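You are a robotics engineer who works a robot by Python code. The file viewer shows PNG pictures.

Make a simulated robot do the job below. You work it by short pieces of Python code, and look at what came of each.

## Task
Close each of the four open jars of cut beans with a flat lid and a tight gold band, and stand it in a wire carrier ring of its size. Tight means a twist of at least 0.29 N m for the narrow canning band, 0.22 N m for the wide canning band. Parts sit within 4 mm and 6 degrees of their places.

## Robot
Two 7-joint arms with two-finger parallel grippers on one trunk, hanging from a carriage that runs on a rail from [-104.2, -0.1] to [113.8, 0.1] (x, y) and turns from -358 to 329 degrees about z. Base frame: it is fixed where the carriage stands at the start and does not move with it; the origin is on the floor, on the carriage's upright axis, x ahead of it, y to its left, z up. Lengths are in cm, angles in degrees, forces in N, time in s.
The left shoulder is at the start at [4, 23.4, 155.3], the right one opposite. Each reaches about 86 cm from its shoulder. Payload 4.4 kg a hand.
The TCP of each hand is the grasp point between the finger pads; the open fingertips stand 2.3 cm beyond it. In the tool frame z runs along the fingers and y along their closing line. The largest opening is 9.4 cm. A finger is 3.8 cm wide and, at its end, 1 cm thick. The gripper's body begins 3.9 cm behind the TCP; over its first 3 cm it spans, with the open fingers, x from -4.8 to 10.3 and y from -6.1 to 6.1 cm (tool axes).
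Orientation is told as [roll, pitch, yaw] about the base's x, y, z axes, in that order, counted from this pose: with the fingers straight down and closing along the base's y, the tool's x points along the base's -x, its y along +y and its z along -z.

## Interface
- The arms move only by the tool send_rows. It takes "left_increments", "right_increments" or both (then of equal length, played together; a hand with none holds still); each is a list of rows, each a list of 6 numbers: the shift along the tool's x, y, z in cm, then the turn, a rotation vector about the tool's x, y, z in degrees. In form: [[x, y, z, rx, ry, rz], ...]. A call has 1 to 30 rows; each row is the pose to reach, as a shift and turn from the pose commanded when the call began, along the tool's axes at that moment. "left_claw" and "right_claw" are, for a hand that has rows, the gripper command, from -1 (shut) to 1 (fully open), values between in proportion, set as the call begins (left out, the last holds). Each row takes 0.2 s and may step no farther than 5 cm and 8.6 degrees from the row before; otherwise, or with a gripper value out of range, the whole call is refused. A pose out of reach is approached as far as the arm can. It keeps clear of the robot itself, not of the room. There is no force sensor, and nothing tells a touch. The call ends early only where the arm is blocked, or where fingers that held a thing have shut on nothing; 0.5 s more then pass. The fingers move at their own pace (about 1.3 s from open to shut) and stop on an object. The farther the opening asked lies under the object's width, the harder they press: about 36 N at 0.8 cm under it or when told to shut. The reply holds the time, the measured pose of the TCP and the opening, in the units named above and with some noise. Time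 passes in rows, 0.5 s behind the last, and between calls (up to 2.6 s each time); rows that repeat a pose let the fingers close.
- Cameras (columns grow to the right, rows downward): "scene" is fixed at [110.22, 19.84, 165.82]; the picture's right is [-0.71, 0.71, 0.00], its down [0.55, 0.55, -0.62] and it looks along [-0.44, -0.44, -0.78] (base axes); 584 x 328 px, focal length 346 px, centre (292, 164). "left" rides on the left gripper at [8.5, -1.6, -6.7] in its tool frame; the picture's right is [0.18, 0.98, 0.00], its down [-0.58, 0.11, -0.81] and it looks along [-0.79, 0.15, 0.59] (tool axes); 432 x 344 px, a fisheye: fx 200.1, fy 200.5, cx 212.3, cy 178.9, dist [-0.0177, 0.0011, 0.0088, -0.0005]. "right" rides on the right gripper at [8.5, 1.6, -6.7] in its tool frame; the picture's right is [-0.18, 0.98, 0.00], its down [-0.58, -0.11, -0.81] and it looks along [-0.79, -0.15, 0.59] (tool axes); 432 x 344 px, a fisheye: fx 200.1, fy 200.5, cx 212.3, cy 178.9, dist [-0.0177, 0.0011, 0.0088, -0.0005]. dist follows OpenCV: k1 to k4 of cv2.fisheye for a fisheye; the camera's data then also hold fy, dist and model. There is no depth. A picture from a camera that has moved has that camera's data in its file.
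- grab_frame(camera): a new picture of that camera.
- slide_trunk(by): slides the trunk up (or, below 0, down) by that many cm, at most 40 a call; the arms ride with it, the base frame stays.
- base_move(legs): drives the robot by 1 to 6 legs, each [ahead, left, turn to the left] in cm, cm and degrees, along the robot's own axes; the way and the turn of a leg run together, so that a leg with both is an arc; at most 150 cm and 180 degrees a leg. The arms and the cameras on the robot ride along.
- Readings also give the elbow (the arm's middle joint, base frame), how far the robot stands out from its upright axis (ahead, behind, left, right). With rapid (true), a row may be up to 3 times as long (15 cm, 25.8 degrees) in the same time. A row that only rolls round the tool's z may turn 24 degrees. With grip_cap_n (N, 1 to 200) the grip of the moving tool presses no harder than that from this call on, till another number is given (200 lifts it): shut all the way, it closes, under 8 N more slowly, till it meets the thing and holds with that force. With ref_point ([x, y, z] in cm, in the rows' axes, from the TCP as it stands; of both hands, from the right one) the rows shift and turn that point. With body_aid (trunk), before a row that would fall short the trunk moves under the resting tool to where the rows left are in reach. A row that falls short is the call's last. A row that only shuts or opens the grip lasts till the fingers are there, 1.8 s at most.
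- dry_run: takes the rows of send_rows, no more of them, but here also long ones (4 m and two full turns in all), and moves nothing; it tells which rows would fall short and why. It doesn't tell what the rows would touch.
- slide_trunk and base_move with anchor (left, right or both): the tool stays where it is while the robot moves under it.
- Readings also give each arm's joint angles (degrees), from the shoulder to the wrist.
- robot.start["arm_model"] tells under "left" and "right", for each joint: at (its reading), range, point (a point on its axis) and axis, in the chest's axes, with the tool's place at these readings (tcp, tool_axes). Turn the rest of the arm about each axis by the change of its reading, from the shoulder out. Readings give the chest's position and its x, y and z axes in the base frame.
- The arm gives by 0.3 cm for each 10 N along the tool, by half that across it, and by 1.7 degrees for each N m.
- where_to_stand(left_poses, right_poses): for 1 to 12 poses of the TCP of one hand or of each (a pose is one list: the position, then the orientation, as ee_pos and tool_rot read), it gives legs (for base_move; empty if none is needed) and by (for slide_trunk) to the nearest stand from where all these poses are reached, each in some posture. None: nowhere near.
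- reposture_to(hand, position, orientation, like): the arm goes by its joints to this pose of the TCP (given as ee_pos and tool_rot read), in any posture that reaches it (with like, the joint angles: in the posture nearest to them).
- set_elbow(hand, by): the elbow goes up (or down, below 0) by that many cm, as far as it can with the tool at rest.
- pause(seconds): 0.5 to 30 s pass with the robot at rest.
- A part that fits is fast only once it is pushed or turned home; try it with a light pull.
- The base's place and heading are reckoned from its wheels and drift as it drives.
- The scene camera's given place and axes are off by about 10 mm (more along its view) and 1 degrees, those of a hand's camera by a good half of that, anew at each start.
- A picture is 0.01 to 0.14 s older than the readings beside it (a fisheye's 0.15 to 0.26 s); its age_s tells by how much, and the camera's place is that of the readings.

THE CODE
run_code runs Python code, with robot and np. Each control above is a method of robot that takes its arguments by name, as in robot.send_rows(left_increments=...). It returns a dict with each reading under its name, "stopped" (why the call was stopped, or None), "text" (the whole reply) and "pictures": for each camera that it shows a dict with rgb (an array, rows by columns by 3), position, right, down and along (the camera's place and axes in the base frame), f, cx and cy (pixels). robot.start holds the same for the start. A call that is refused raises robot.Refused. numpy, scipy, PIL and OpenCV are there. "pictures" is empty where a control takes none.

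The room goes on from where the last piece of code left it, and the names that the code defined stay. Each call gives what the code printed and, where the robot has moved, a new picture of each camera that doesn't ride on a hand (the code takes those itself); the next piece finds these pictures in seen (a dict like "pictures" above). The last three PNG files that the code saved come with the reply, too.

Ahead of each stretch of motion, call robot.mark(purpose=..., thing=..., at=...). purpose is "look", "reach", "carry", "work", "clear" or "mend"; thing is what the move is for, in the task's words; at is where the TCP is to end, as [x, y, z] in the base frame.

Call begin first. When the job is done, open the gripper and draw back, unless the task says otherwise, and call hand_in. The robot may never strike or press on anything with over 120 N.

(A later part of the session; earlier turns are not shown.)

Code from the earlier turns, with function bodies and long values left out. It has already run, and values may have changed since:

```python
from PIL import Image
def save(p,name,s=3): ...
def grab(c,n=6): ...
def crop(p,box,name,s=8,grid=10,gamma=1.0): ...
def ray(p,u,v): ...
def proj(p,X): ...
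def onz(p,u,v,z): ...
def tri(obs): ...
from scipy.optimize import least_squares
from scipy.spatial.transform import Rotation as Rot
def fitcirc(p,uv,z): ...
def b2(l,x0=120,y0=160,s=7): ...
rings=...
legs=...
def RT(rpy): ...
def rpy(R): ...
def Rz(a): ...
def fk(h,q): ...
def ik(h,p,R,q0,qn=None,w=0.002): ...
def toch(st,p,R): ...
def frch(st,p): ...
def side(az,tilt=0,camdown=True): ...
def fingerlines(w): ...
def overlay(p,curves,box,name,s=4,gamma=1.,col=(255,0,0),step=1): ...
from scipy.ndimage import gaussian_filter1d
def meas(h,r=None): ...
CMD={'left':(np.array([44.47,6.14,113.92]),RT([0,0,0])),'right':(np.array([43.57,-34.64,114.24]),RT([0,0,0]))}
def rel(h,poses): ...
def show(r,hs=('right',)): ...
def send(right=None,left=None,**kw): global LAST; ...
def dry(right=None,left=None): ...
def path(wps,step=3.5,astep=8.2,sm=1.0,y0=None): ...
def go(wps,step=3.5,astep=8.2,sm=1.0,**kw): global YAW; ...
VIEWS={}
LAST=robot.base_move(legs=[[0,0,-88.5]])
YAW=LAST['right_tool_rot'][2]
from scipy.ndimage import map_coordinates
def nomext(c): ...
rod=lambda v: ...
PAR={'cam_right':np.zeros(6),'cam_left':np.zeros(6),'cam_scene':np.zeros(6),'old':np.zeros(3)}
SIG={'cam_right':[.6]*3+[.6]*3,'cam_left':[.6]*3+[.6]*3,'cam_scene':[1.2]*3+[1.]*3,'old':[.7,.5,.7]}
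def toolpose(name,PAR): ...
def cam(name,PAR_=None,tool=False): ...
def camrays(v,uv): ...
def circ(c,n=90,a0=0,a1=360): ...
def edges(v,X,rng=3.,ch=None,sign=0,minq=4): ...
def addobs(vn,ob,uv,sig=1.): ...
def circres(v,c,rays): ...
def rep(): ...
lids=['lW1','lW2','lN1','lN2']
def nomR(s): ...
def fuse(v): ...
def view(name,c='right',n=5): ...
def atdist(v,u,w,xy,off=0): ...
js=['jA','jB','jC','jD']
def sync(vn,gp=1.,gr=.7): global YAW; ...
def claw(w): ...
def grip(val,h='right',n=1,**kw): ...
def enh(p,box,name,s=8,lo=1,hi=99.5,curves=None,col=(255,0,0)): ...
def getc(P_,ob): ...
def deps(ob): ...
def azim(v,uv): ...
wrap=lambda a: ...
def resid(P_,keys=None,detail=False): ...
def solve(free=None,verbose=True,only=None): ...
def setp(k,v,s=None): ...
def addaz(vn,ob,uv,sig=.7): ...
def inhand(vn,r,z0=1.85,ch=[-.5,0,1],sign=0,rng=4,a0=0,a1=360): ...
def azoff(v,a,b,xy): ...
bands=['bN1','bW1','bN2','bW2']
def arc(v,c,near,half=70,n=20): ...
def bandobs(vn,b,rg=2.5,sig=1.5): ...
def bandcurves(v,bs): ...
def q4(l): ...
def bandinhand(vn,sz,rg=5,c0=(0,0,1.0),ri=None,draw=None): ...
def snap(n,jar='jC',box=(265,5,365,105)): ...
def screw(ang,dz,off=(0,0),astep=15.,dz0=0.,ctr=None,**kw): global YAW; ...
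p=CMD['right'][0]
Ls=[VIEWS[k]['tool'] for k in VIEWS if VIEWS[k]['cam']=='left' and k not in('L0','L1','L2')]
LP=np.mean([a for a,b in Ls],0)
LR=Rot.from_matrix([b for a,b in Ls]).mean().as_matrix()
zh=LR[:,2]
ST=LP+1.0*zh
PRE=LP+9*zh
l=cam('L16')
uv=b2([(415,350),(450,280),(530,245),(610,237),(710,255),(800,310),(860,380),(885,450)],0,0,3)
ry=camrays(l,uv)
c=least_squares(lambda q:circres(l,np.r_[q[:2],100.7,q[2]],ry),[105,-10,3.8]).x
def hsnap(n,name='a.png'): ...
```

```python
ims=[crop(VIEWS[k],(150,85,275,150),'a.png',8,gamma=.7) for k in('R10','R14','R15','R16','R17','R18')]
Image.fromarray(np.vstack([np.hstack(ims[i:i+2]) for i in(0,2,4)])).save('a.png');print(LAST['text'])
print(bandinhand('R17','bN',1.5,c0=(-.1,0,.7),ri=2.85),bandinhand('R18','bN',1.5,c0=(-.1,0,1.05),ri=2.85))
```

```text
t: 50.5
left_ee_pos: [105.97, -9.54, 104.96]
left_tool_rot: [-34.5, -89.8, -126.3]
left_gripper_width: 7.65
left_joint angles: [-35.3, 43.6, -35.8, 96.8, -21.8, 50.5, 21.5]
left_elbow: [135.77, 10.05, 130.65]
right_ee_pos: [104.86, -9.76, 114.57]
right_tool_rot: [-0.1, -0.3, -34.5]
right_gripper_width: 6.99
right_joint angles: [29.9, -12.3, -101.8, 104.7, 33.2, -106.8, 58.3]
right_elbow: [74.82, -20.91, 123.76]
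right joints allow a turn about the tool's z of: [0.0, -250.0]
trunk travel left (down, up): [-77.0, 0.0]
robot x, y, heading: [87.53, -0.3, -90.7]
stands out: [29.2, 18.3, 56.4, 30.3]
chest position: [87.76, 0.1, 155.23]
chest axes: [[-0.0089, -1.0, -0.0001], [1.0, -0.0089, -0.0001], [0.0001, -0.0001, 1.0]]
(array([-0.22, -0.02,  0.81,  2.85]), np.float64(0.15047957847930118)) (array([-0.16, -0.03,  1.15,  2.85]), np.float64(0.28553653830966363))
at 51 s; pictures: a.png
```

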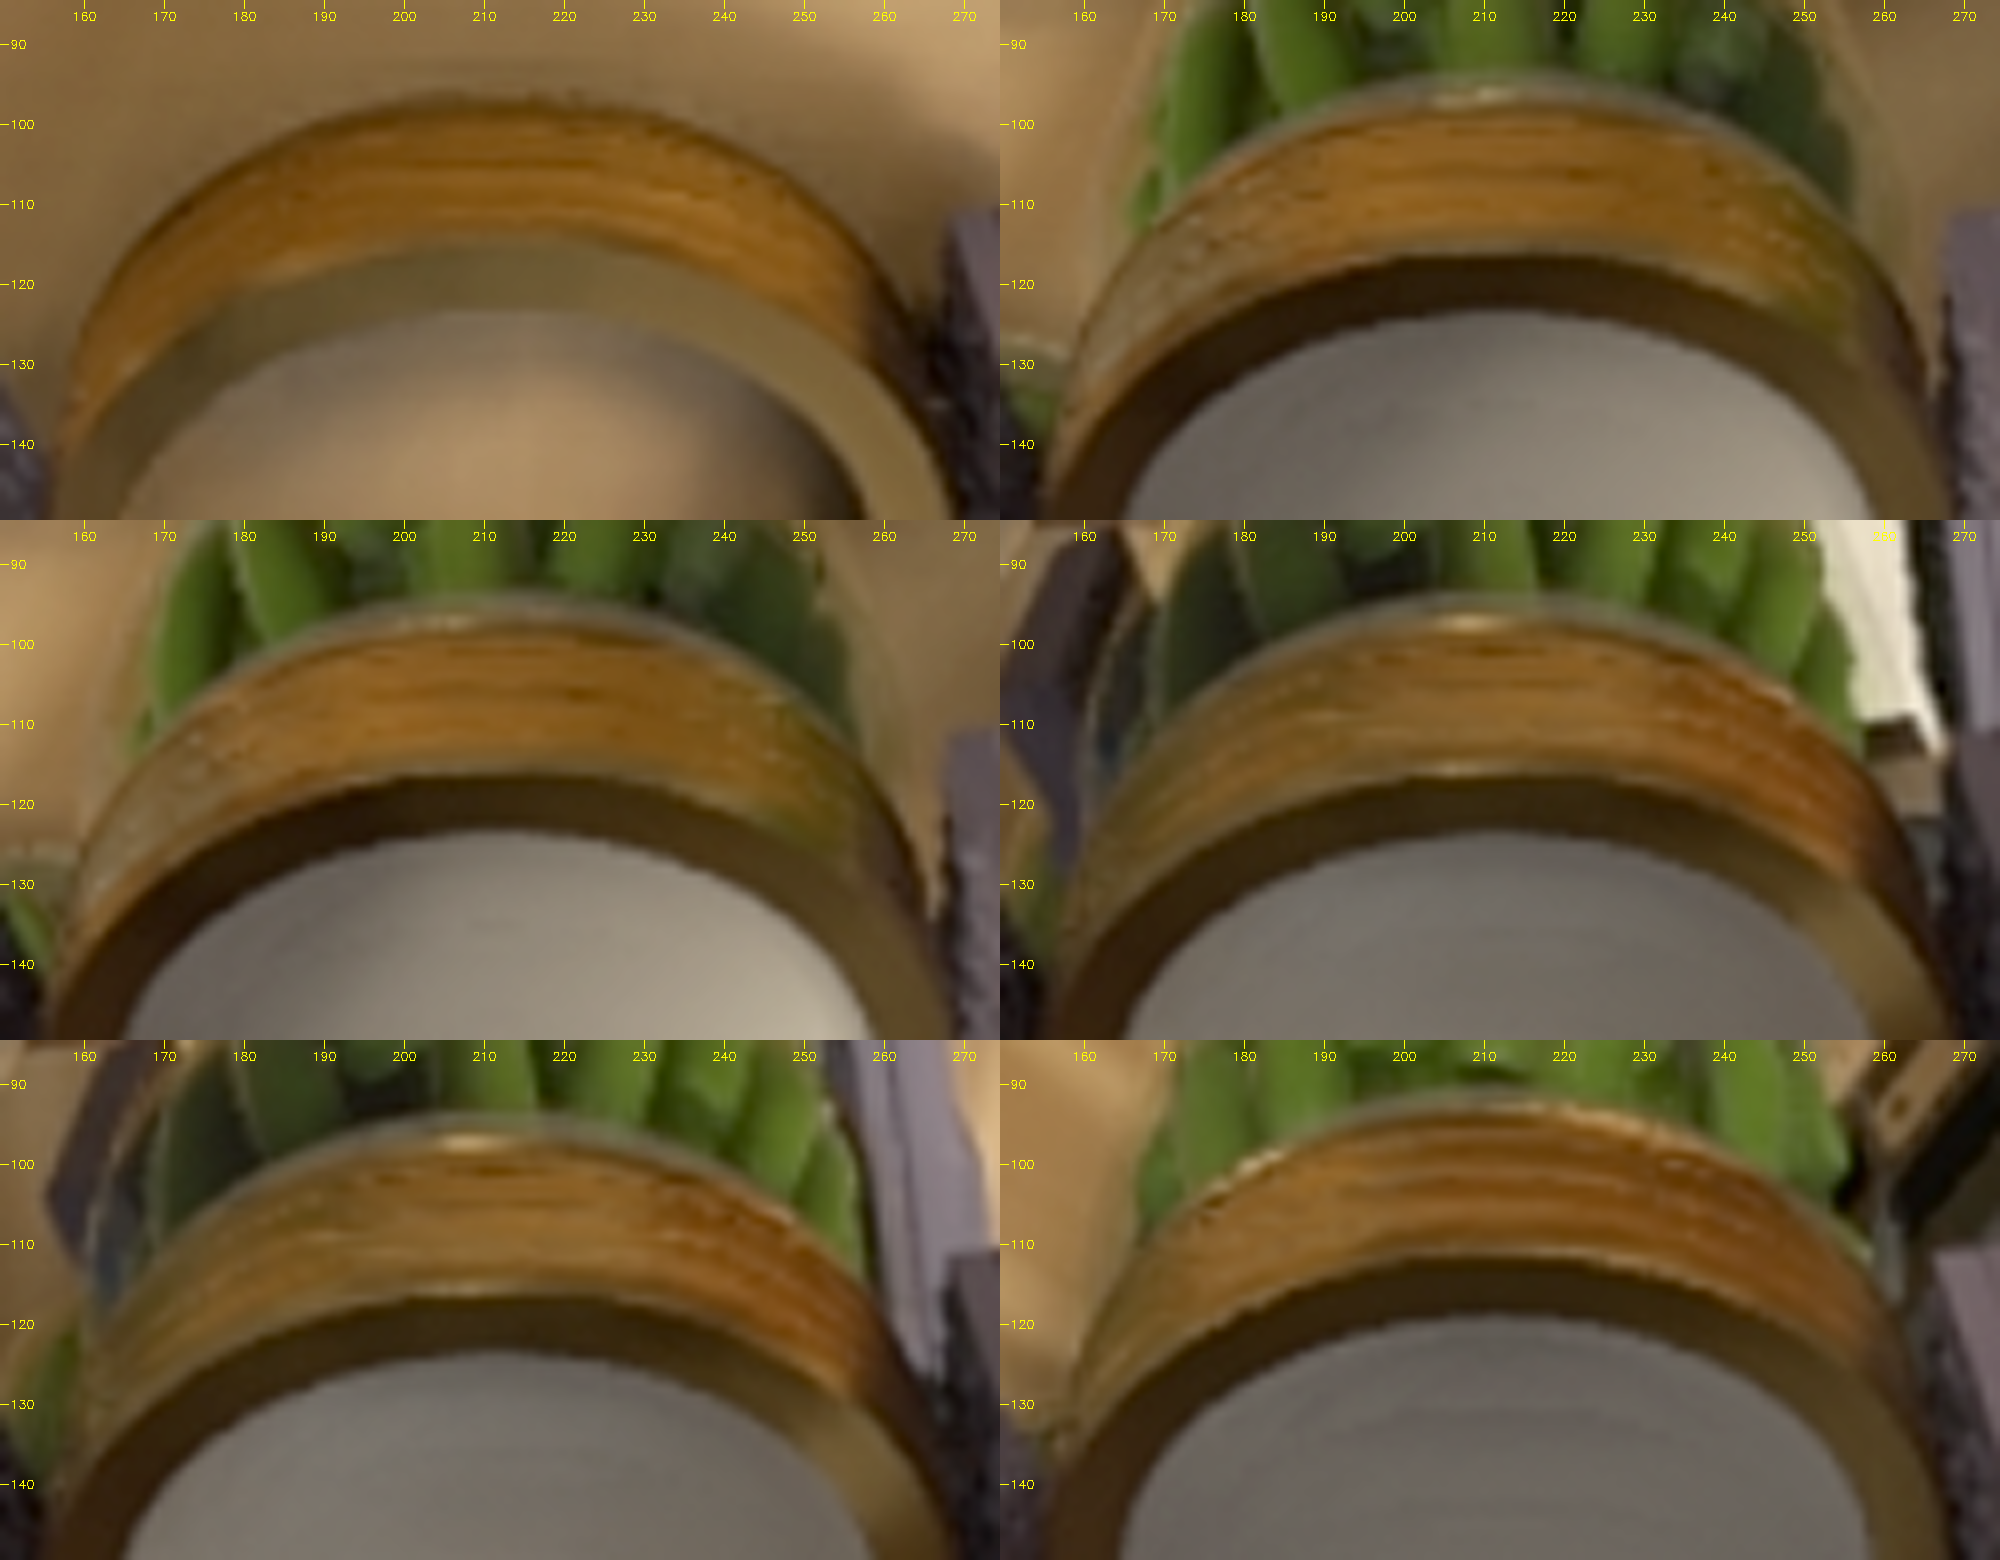

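```python
def twist(ang,dz,off=(-.15,0),astep=6.,**kw):
    global YAW
    p,R=CMD['right'];o=np.array([off[0],off[1],0.]);c=p+R@o;n=int(np.ceil(abs(ang)/astep));ps=[]
    for i in range(1,n+1):
        Rn=RT([0,0,YAW-ang*i/n]);ps.append((c-[0,0,dz*i/n]-Rn@o,Rn))
    t=dry(right=ps)
    if 'every row' not in t: print('DRY',t);return
    r=send(right=ps,left=[CMD['left']]*n,**kw);y=YAW-ang
    YAW=y if not r['stopped'] else y+(r['right_tool_rot'][2]-y)%360
twist(20,.15,astep=4,grip_cap_n=34,right_claw=-1,left_claw=-1)
hsnap(19);print(bandinhand('R19','bN',2.5,c0=(-.1,0,1.05),ri=2.85))
```

```text
right t 52.0 pos [104.9   -9.85 114.44] rot [0.1, -0.1, -52.9] w 7.15 | err [-0.14 -0.12  0.03] [-0.02 -0.14  2.1 ] | q [30.0, -12.3, -101.9, 104.6, 33.4, -106.6, 77.0] elb [74.82, -20.91, 123.76] chestz 155.18
left t 52.0 pos [105.99  -9.53 104.87] rot [-32.5, -89.4, -129.7] w 7.64 | err [ 0.06 -0.01 -0.1 ] [ 0.34 -0.22 -1.76] | q [-34.6, 44.2, -36.5, 96.9, -22.4, 50.5, 22.2] elb [135.86, 9.88, 130.68] chestz 155.18
right fused err [-0.09 -0.04  0.09] [-0.07 -0.16  2.06] 7.15
left fused err [ 0.04  0.01 -0.09] [ 0.29 -0.19 -1.76] 7.64
(array([-0.16, -0.04,  1.17,  2.85]), np.float64(0.18854816512366762))
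at 52 s; pictures: scene, a.png
```

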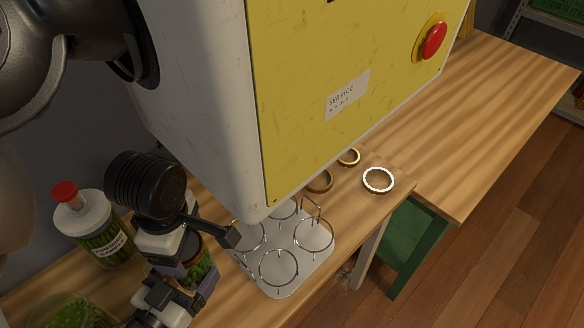

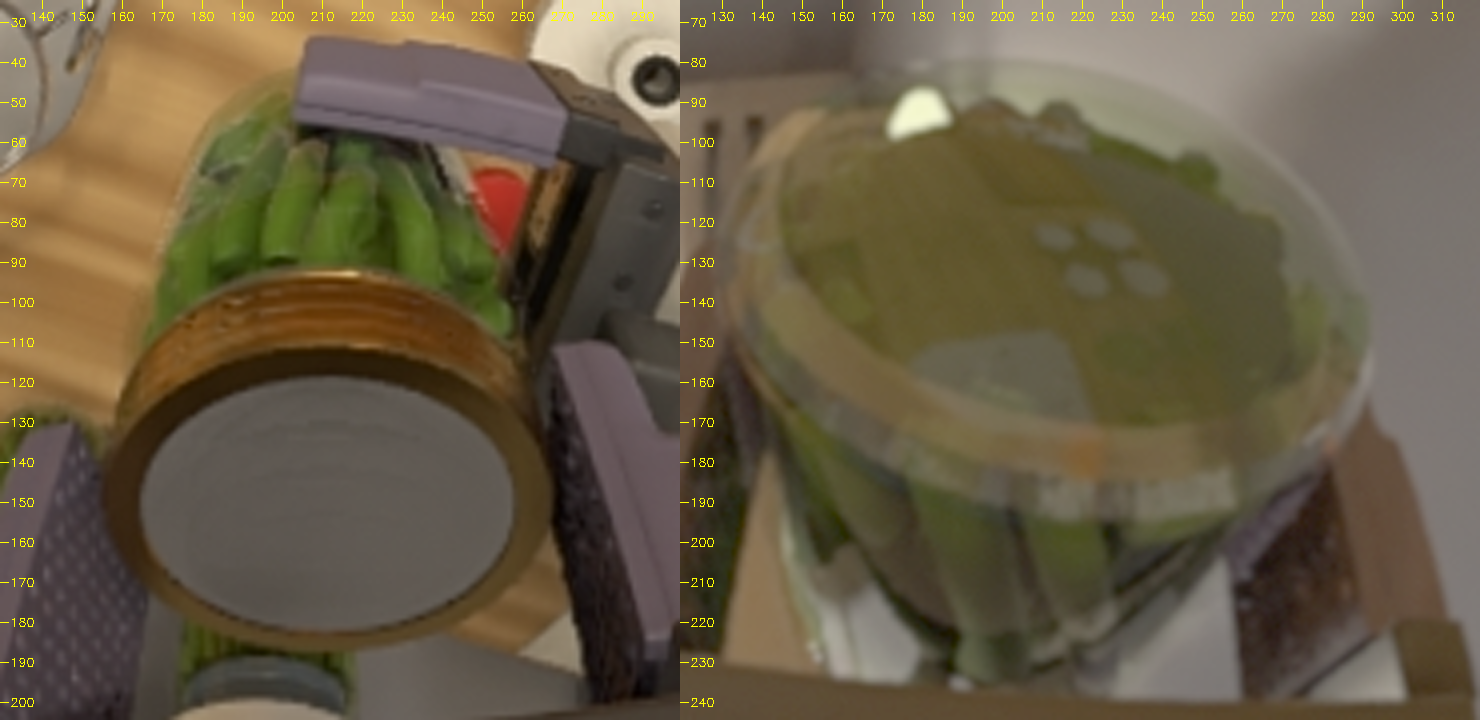

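```python
rs=['r1','r2','r3','r4']
for k in rs:
    setp(k,fitcirc(cam('S0'),rings[k],90.2)[0][:2],[2,2]);addobs('S0',k+':t',rings[k],.7);addobs('S0',k+':b',legs[k],1.)
setp('rN:t',[90.2,4.37],[1,.2]);setp('rW:t',[90.2,4.68],[1,.2]);setp('rN:b',[85.9,4.37],[.3,.2]);setp('rW:b',[85.9,4.68],[.3,.2])
rk=rs+['rN:t','rW:t','rN:b','rW:b'];solve(rk)
def ringcurves(): return [circ(getc(PAR,k+':t'),50) for k in rs]
overlay(cam('R3'),ringcurves(),(235,0,390,40),'a.png',10);
overlay(cam('R9'),ringcurves(),(5,120,190,245),'b.png',8);
a=overlay(cam('R14'),ringcurves(),(0,0,160,130),'c.png',6);b=overlay(cam('R13'),ringcurves(),(272,0,432,130),'c.png',6)
c=overlay(cam('R19'),ringcurves(),(20,0,180,100),'c.png',6);d=overlay(cam('R6'),ringcurves(),(200,0,360,100),'c.png',6)
Image.fromarray(np.vstack([np.hstack([a,b]),np.hstack([c,d])])).save('c.png')
```

```text
r1 [ 78.85 -15.17] +- [0.2 0.2]
r2 [ 90.47 -15.14] +- [0.15 0.19]
r3 [78.81 -3.52] +- [0.18 0.14]
r4 [90.48 -3.43] +- [0.14 0.14]
rN:t [90.6   4.34] +- [0.41 0.06]
rW:t [90.61  4.65] +- [0.39 0.06]
rN:b [85.86  4.39] +- [0.29 0.1 ]
rW:b [85.86  4.67] +- [0.29 0.1 ]
at 52 s; pictures: a.png, b.png, c.png
```

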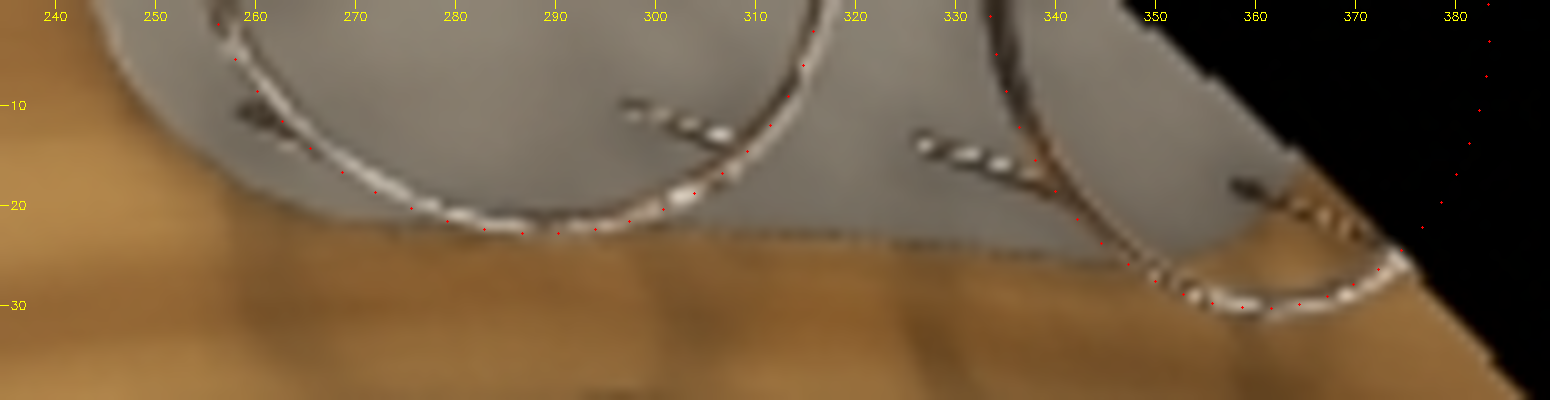

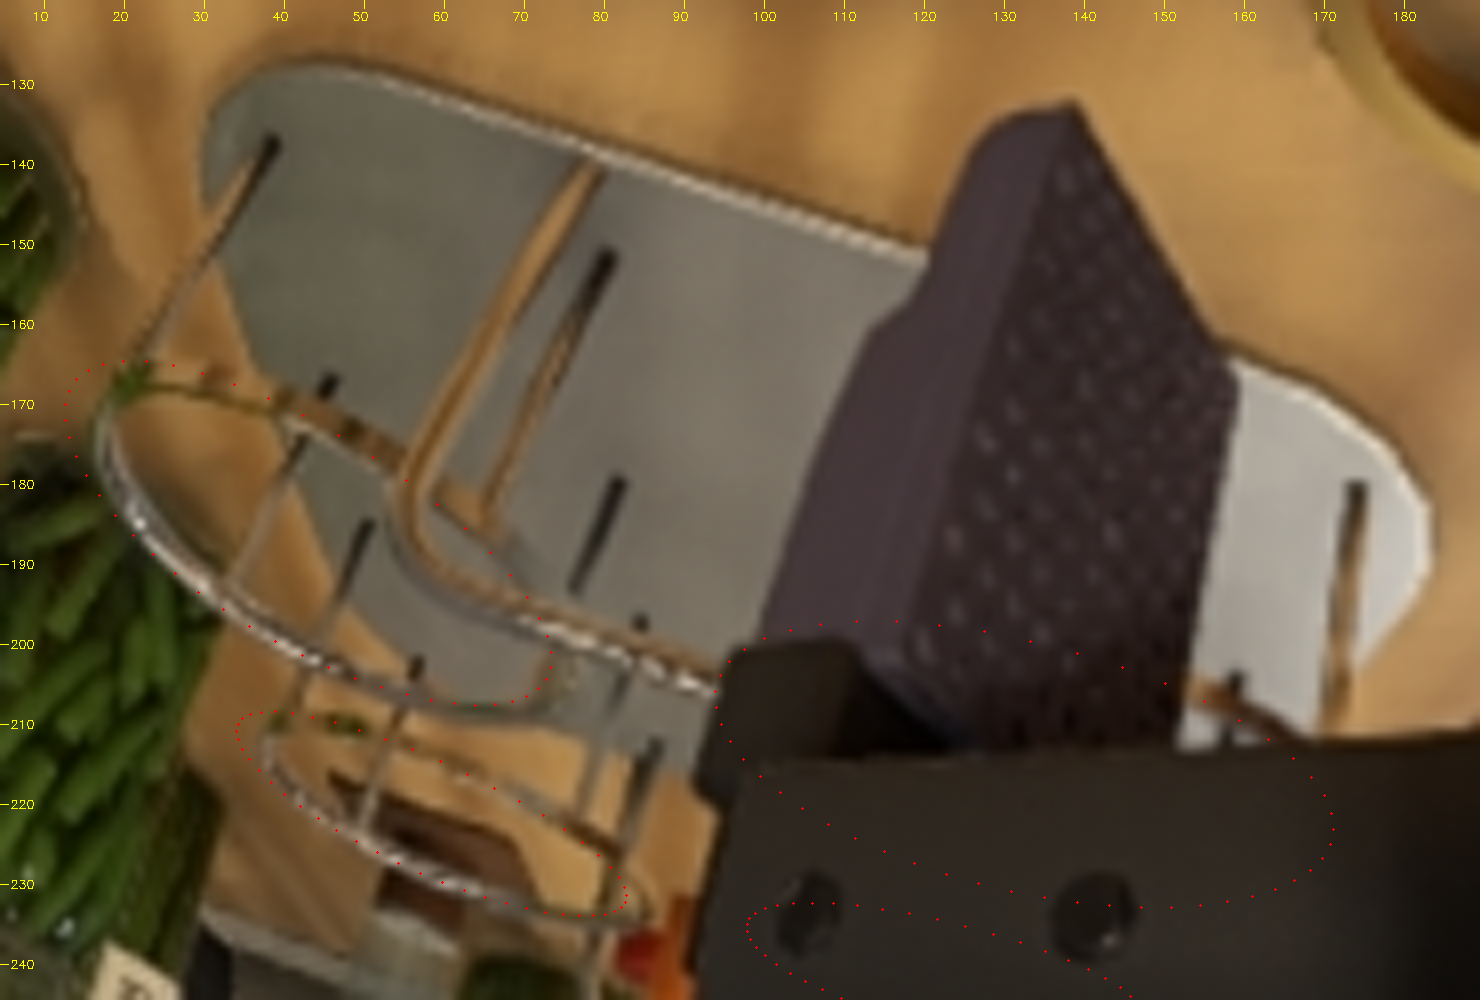

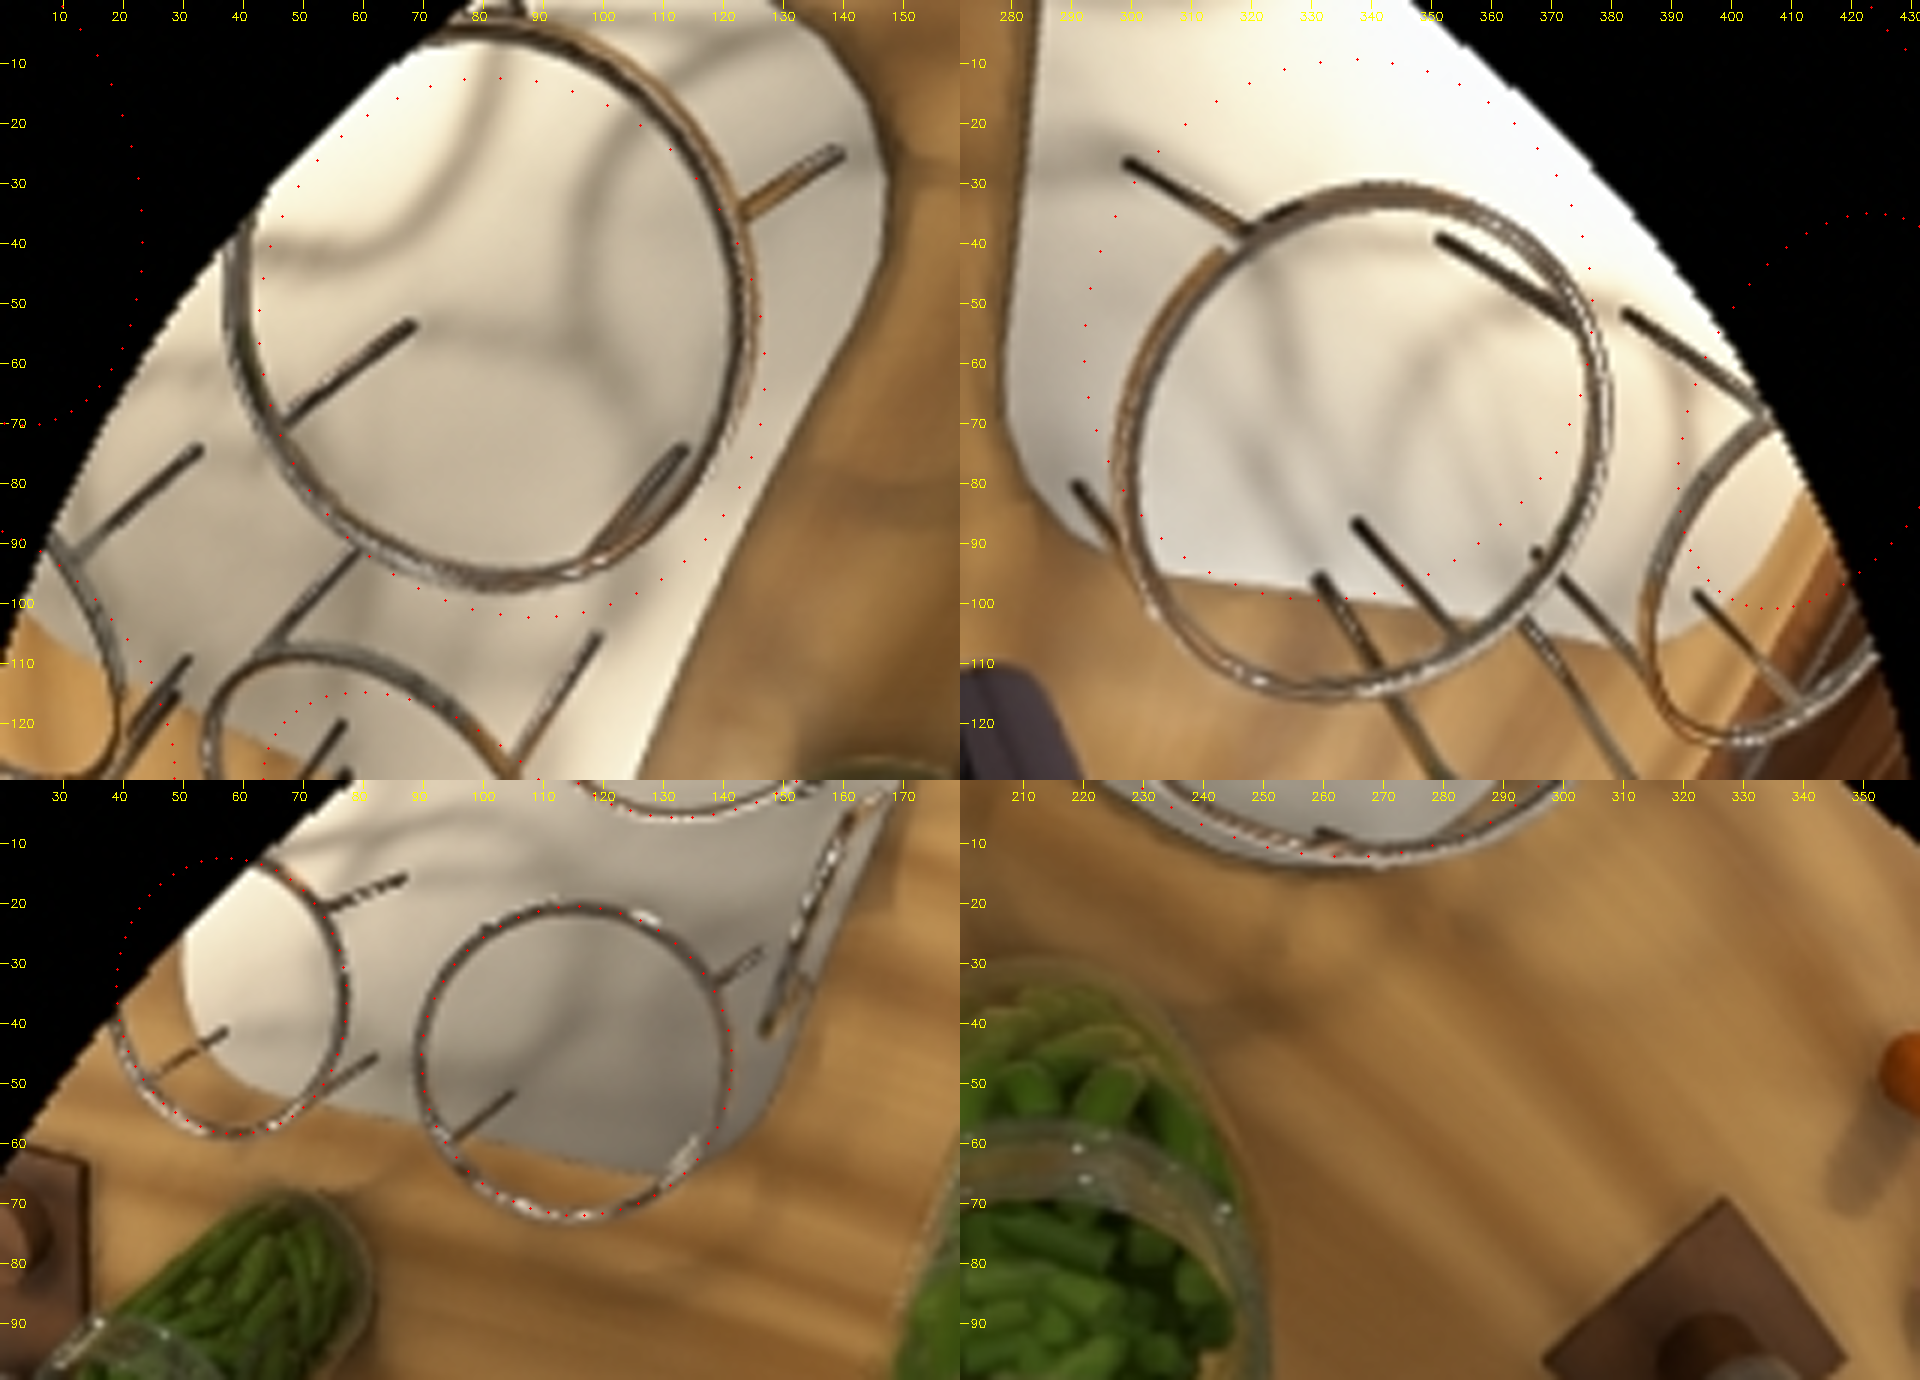

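```python
def wire(v,X,rng=4.,mask=None):
    uv=proj(v,X);t=np.gradient(uv,axis=0);t/=np.linalg.norm(t,axis=1)[:,None];nrm=np.c_[t[:,1],-t[:,0]];img=v['rgb'].astype(float);out=[]
    for x,a,n_ in zip(X,uv,nrm):
        hw=.16*v['f']/np.linalg.norm(x-v['position']);R_=rng+hw;s=np.arange(-R_-2,R_+2.01,.2)
        if not(R_<a[0]<img.shape[1]-R_ and 2<a[1]<img.shape[0]-R_): continue
        if v.get('model')=='fisheye' and (np.hypot(a[0]-v['cx'],a[1]-v['cy'])>208 or a[1]>185): continue
        if mask is not None and mask(*a): continue
        pts=a+s[:,None]*n_;pr=np.c_[[map_coordinates(img[:,:,k],[pts[:,1],pts[:,0]],order=1,mode='nearest') for k in range(3)]].T
        k=int((hw+1.2)/.2);sm=gaussian_filter1d(pr,max(1,hw/.2*.5),axis=0)
        sc=np.minimum(np.linalg.norm(sm[k:-k]-pr[:-2*k],axis=1),np.linalg.norm(sm[k:-k]-pr[2*k:],axis=1))*(np.sum((sm[k:-k]-pr[:-2*k])*(sm[k:-k]-pr[2*k:]),1)>0)
        i=np.argmax(sc)
        if sc[i]>25: out.append(pts[k+i])
    return np.array(out)
handmask=lambda u,v:(140<u<285 and v>35)or(100<u<335 and v>105)
for vn in('R3','R15','R18','R19'):
    for k in rs: addobs(vn,k+':t',wire(cam(vn),circ(getc(PAR,k+':t'),40),3,handmask),1.2)
for k in rs: addobs('S0',k+':t',wire(cam('S0'),circ(getc(PAR,k+':t'),30),1),1.)
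for k in('R1','R4','R6','R9'): SIG['v_'+k]=[.15,.15,.2,.15,.15,.4]
for k in('R18','R19'): SIG['v_'+k]=[.08,.08,.08,.1,.1,1]
solve(only=rk+['cam_right','cam_scene','cam_left']+js+lids+bands+['v_R3','v_R4','v_R6','v_R9','v_R15','v_R18','v_R19','bN:b','N:o','W:o'])
print({k:(len(v),round(float(np.median(np.abs(v))),2)) for k,v in resid(PAR,detail=True).items() if k[1][0]=='r'})
a=overlay(cam('R15'),ringcurves(),(0,0,160,160),'c.png',6);b=overlay(cam('R12'),ringcurves(),(140,100,300,260),'c.png',6)
Image.fromarray(np.hstack([a,b])).save('c.png')
overlay(cam('R10'),ringcurves(),(0,130,200,300),'b.png',6);
```

```text
cam_right [ 0.15  0.05 -0.47 -0.18 -0.19  0.01] +- [0.06 0.04 0.07 0.12 0.16 0.15]
cam_left [ 0.49  0.38  0.55 -0.31 -0.42 -0.35] +- [0.09 0.07 0.09 0.2  0.27 0.21]
cam_scene [-0.86  0.81  0.3  -0.13 -0.09  0.17] +- [0.42 0.45 0.52 0.34 0.3  0.19]
lW1 [ 53.24 -36.37  88.35   4.13] +- [0.11 0.11 0.14 0.03]
lW2 [ 64.26 -37.41  88.31   4.15] +- [0.09 0.11 0.13 0.03]
lN1 [ 54.19 -26.04  88.43   3.33] +- [0.09 0.09 0.11 0.02]
lN2 [ 65.18 -27.05  88.36   3.35] +- [0.07 0.08 0.12 0.02]
v_R3 [ 0.05 -0.02  0.03 -0.03 -0.02  0.04] +- [0.06 0.06 0.06 0.07 0.07 0.07]
v_R4 [-0.06  0.16 -0.09  0.04 -0.   -0.43] +- [0.07 0.08 0.08 0.14 0.14 0.19]
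jC [ 93.03 -27.17] +- [0.11 0.11]
jB [ 79.22 -27.23] +- [0.09 0.11]
jD [100.03 -37.06] +- [0.32 0.32]
jA [ 77.42 -38.21] +- [0.14 0.19]
v_R6 [-0.18  0.    0.07 -0.01  0.05 -0.07] +- [0.09 0.09 0.1  0.14 0.14 0.32]
N:o [98.37  3.15] +- [0.16 0.09]
W:o [97.52  4.01] +- [0.16 0.1 ]
bN1 [ 51.34 -14.63] +- [0.1 0.1]
bW1 [52.42 -3.06] +- [0.11 0.14]
bN2 [64.72 -0.81] +- [0.12 0.11]
bW2 [ 64.2  -15.08] +- [0.1  0.08]
bN:b [85.72  3.56] +- [0.15 0.05]
v_R9 [-0.02  0.07  0.05  0.01  0.    0.05] +- [0.11 0.11 0.11 0.15 0.15 0.34]
v_R15 [ 0.03  0.   -0.04 -0.01 -0.02 -0.02] +- [0.06 0.06 0.06 0.07 0.07 0.07]
v_R18 [-0.04 -0.    0.01 -0.    0.03 -0.52] +- [0.07 0.08 0.08 0.1  0.1  0.52]
v_R19 [-0.01 -0.01  0.01 -0.01  0.01 -0.18] +- [0.07 0.07 0.07 0.1  0.09 0.36]
r1 [ 78.83 -14.98] +- [0.09 0.07]
r2 [ 90.44 -14.95] +- [0.07 0.07]
r3 [78.76 -3.34] +- [0.13 0.11]
r4 [90.43 -3.23] +- [0.11 0.11]
rN:t [90.91  4.31] +- [0.12 0.03]
rW:t [90.86  4.61] +- [0.12 0.03]
rN:b [85.91  4.4 ] +- [0.23 0.1 ]
rW:b [85.9   4.67] +- [0.23 0.1 ]
{('S0', 'r1:t'): (26, 0.19), ('S0', 'r1:b'): (4, 0.1), ('S0', 'r2:t'): (28, 0.22), ('S0', 'r2:b'): (4, 0.26), ('S0', 'r3:t'): (30, 0.18), ('S0', 'r3:b'): (3, 0.25), ('S0', 'r4:t'): (28, 0.21), ('S0', 'r4:b'): (3, 0.16), ('R3', 'r1:t'): (14, 0.39), ('R3', 'r2:t'): (5, 0.43), ('R15', 'r1:t'): (35, 0.3), ('R15', 'r2:t'): (30, 0.26), ('R15', 'r3:t'): (16, 0.2), ('R18', 'r2:t'): (23, 0.31), ('R19', 'r1:t'): (15, 0.25), ('R19', 'r2:t'): (30, 0.2), ('R19', 'r4:t'): (8, 0.35)}
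at 52 s; pictures: c.png, b.png
```

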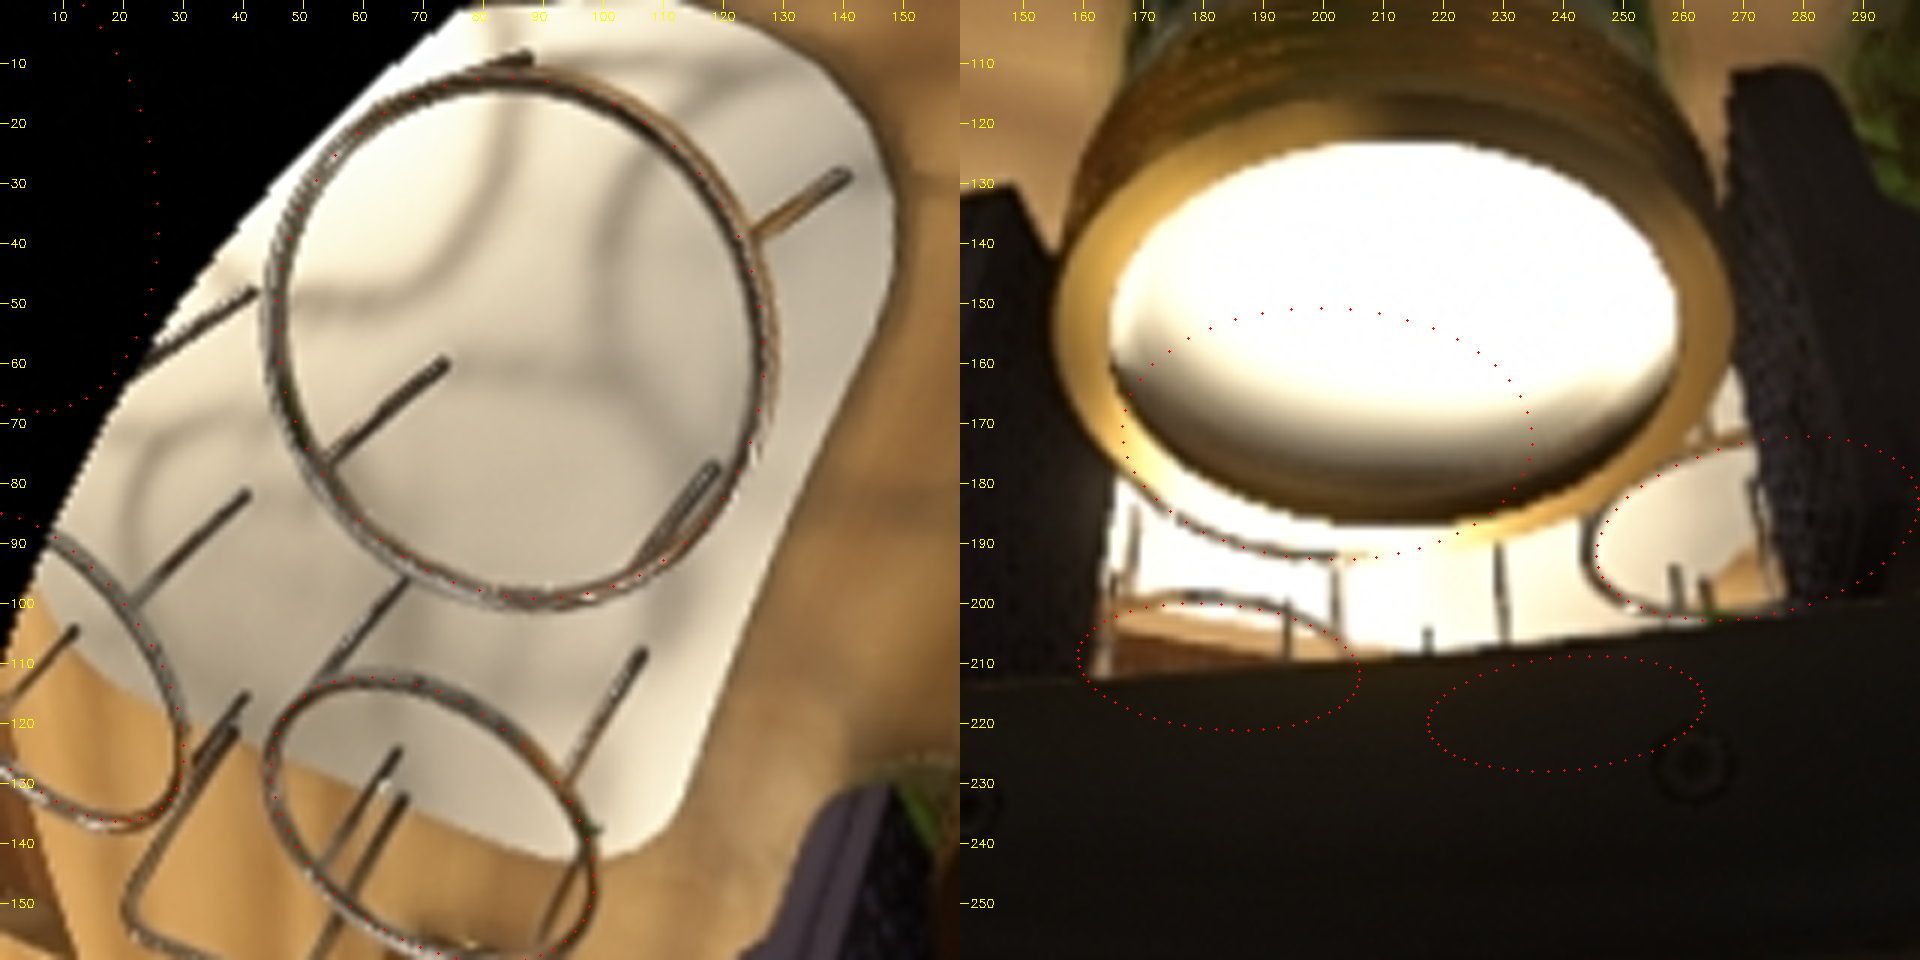

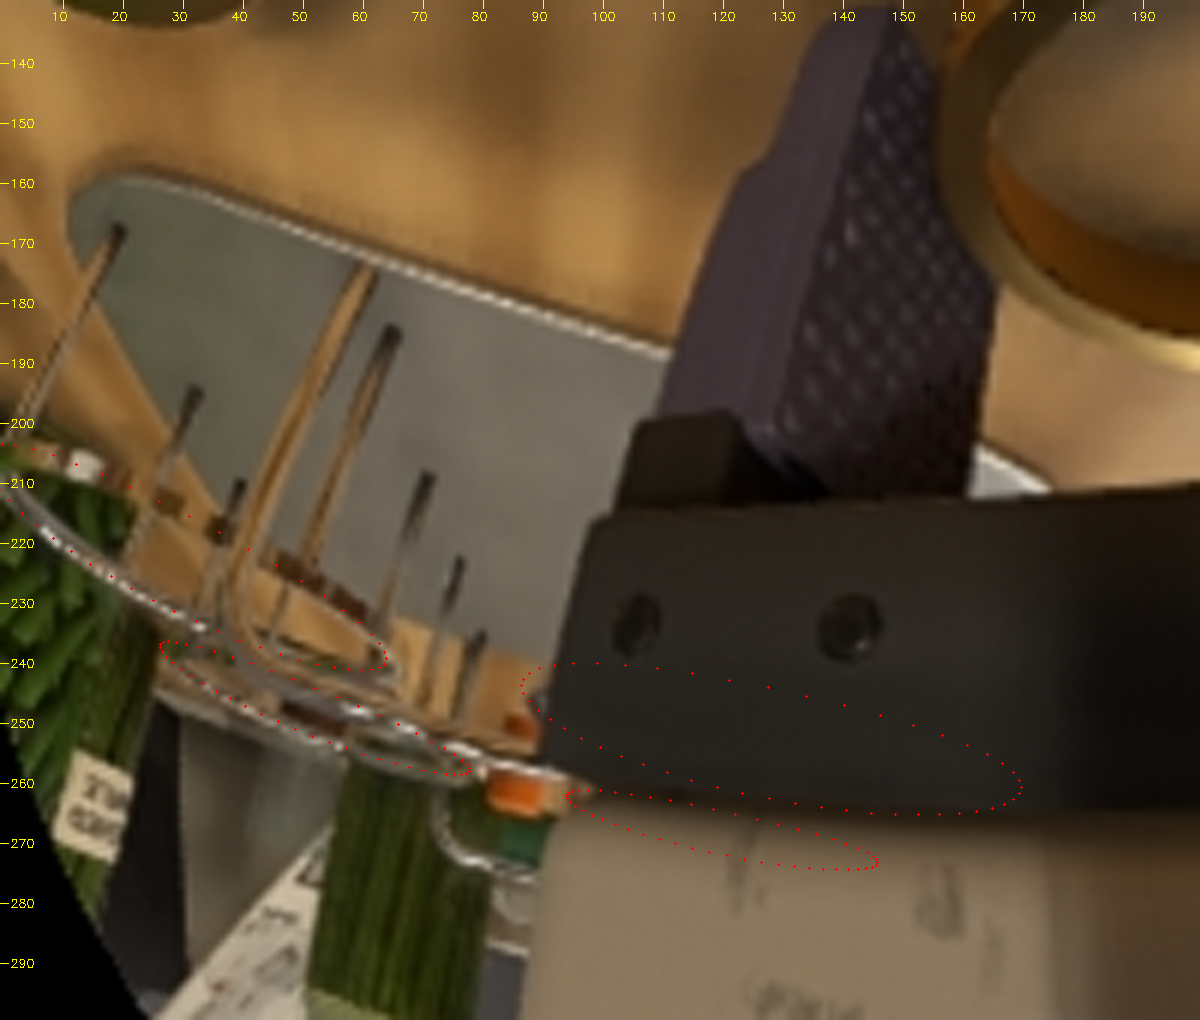

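```python
def path(wps,step=3.5,astep=8.2,sm=1.3,y0=None):
    W=np.array([[*CMD['right'][0],YAW if y0 is None else y0]]+[list(w) for w in wps],float)
    d=np.diff(W,axis=0); c=np.maximum(np.linalg.norm(d[:,:3],axis=1)/step,np.abs(d[:,3])/astep)+1e-6
    s=np.r_[0,np.cumsum(c)]; pad=sm
    tt=np.arange(-pad*3,s[-1]+pad*3+.02,.02)
    X=np.c_[[np.interp(tt,s,W[:,i]) for i in range(4)]].T
    if sm>0:
        k=max(1,int(sm/.02))|1
        for _ in range(2): X=np.c_[[np.convolve(np.pad(X[:,i],k//2,mode='edge'),np.ones(k)/k,'valid') for i in range(4)]].T
    n=int(np.ceil(s[-1]+1.5*pad)); ts=np.linspace(-pad*.5,s[-1]+pad,n+1)[1:]
    Y=np.c_[[np.interp(ts,tt,X[:,i]) for i in range(4)]].T; Y[-1]=W[-1]
    return [(y[:3],RT([0,0,y[3]])) for y in Y]
go.__defaults__=(3.5,8.2,1.3)
def tcpfor(xy,off,yaw): return np.array(xy[:2])-(RT([0,0,yaw])@np.r_[off[:2],0])[:2]
robot.mark(purpose='clear',thing='narrow jar of cut beans (holding hand lets go)',at=list(map(float,LP)))
grip(1,'left')
t=tcpfor(PAR['r4'],(-.16,0),-60)
robot.mark(purpose='carry',thing='closed narrow jar, to its wire carrier ring',at=[float(t[0]),float(t[1]),100.2])
o=LP+8*zh
go([(o[0],o[1],114.3,-56),(t[0],t[1],110,-60),(t[0],t[1],106.6,-60)],step=2.5)
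view('R20');view('S20','scene')
p,R=toolpose('R20',PAR);jb=p+R@[-.16,0,14.0]
overlay(cam('R20'),ringcurves()+[circ(np.r_[jb,3.72],40)],(100,0,330,200),'a.png',5,gamma=.8);
overlay(cam('S20'),ringcurves()+[circ(np.r_[jb,3.72],30)],(225,190,335,305),'b.png',8,gamma=.8);
```

```text
left t 52.9 pos [105.92  -9.54 104.94] rot [-23.9, -89.6, -136.8] w 9.36 | err [-0.01 -0.02 -0.03] [ 0.15 -0.14 -0.26] | q [-35.5, 43.6, -35.6, 97.1, -21.6, 50.3, 21.4] elb [135.78, 9.97, 130.65] chestz 155.18
right t 55.6 pos [ 90.33  -3.17 106.27] rot [-0.1, -0.2, -60.0] w 7.15 | err [-0.02 -0.08 -0.33] [-0.22 -0.01 -0.  ] | q [26.4, 7.8, -117.2, 117.5, 19.9, -97.7, 91.0] elb [61.64, -19.08, 121.1] chestz 155.27
at 56 s; pictures: scene, a.png, b.png
```

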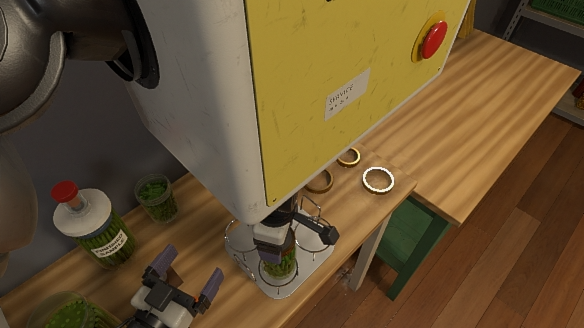

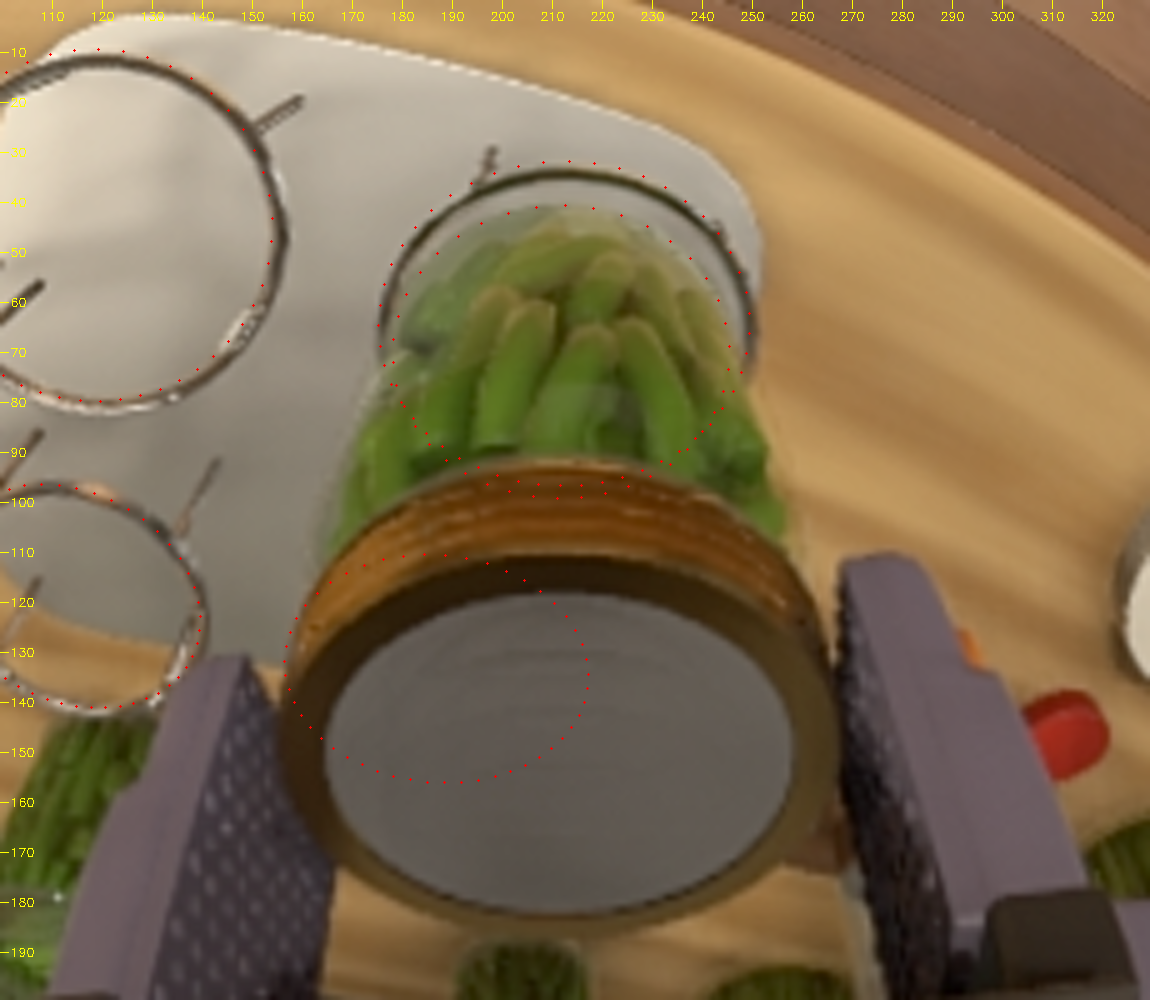

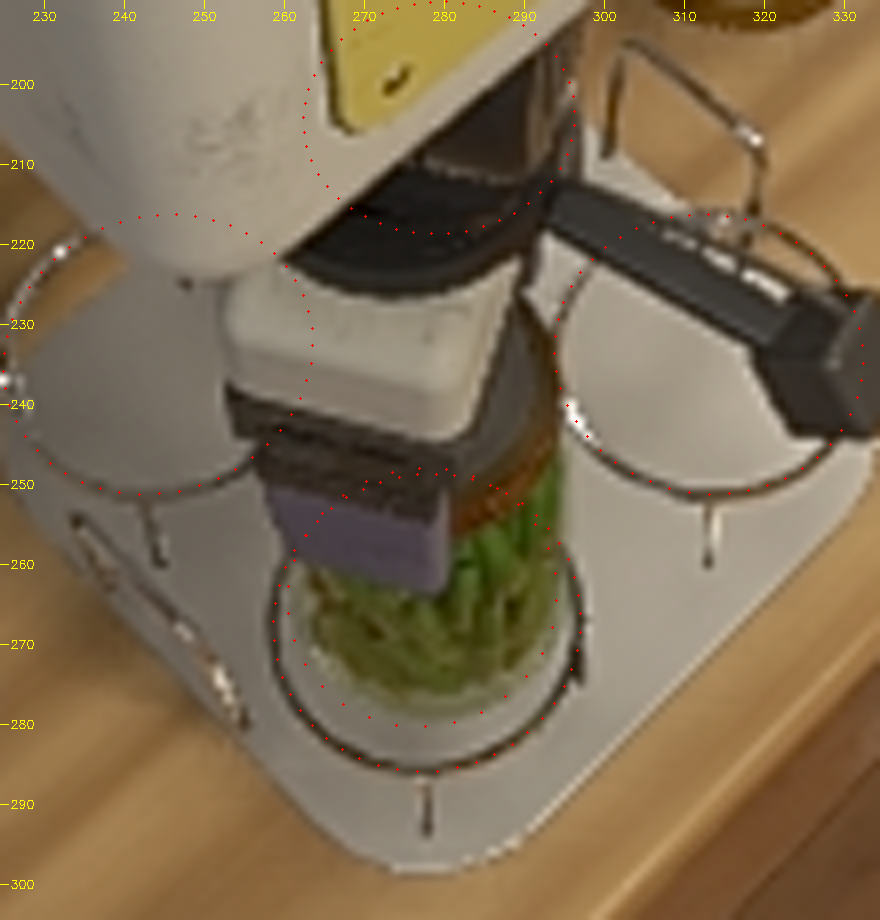

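```python
p=CMD['right'][0]
go([(p[0]+.15,p[1]-.19,105.4,-60),(p[0]+.15,p[1]-.19,100.05,-60)],step=1.2,sm=1)
view('R21');print('fused',VIEWS['R21']['tool'][0]-CMD['right'][0])
overlay(cam('R21'),ringcurves(),(100,0,330,200),'a.png',4,gamma=.8);
```

```text
right t 57.2 pos [ 90.62  -3.28 100.25] rot [-0.1, -0.2, -60.0] w 7.15 | err [0.12 0.   0.2 ] [-0.22 -0.01 -0.  ] | q [24.8, 7.9, -118.8, 106.7, 17.8, -87.8, 88.8] elb [61.86, -18.05, 120.83] chestz 155.23
fused [0.11 0.05 0.18]
at 57 s; pictures: scene, a.png
```

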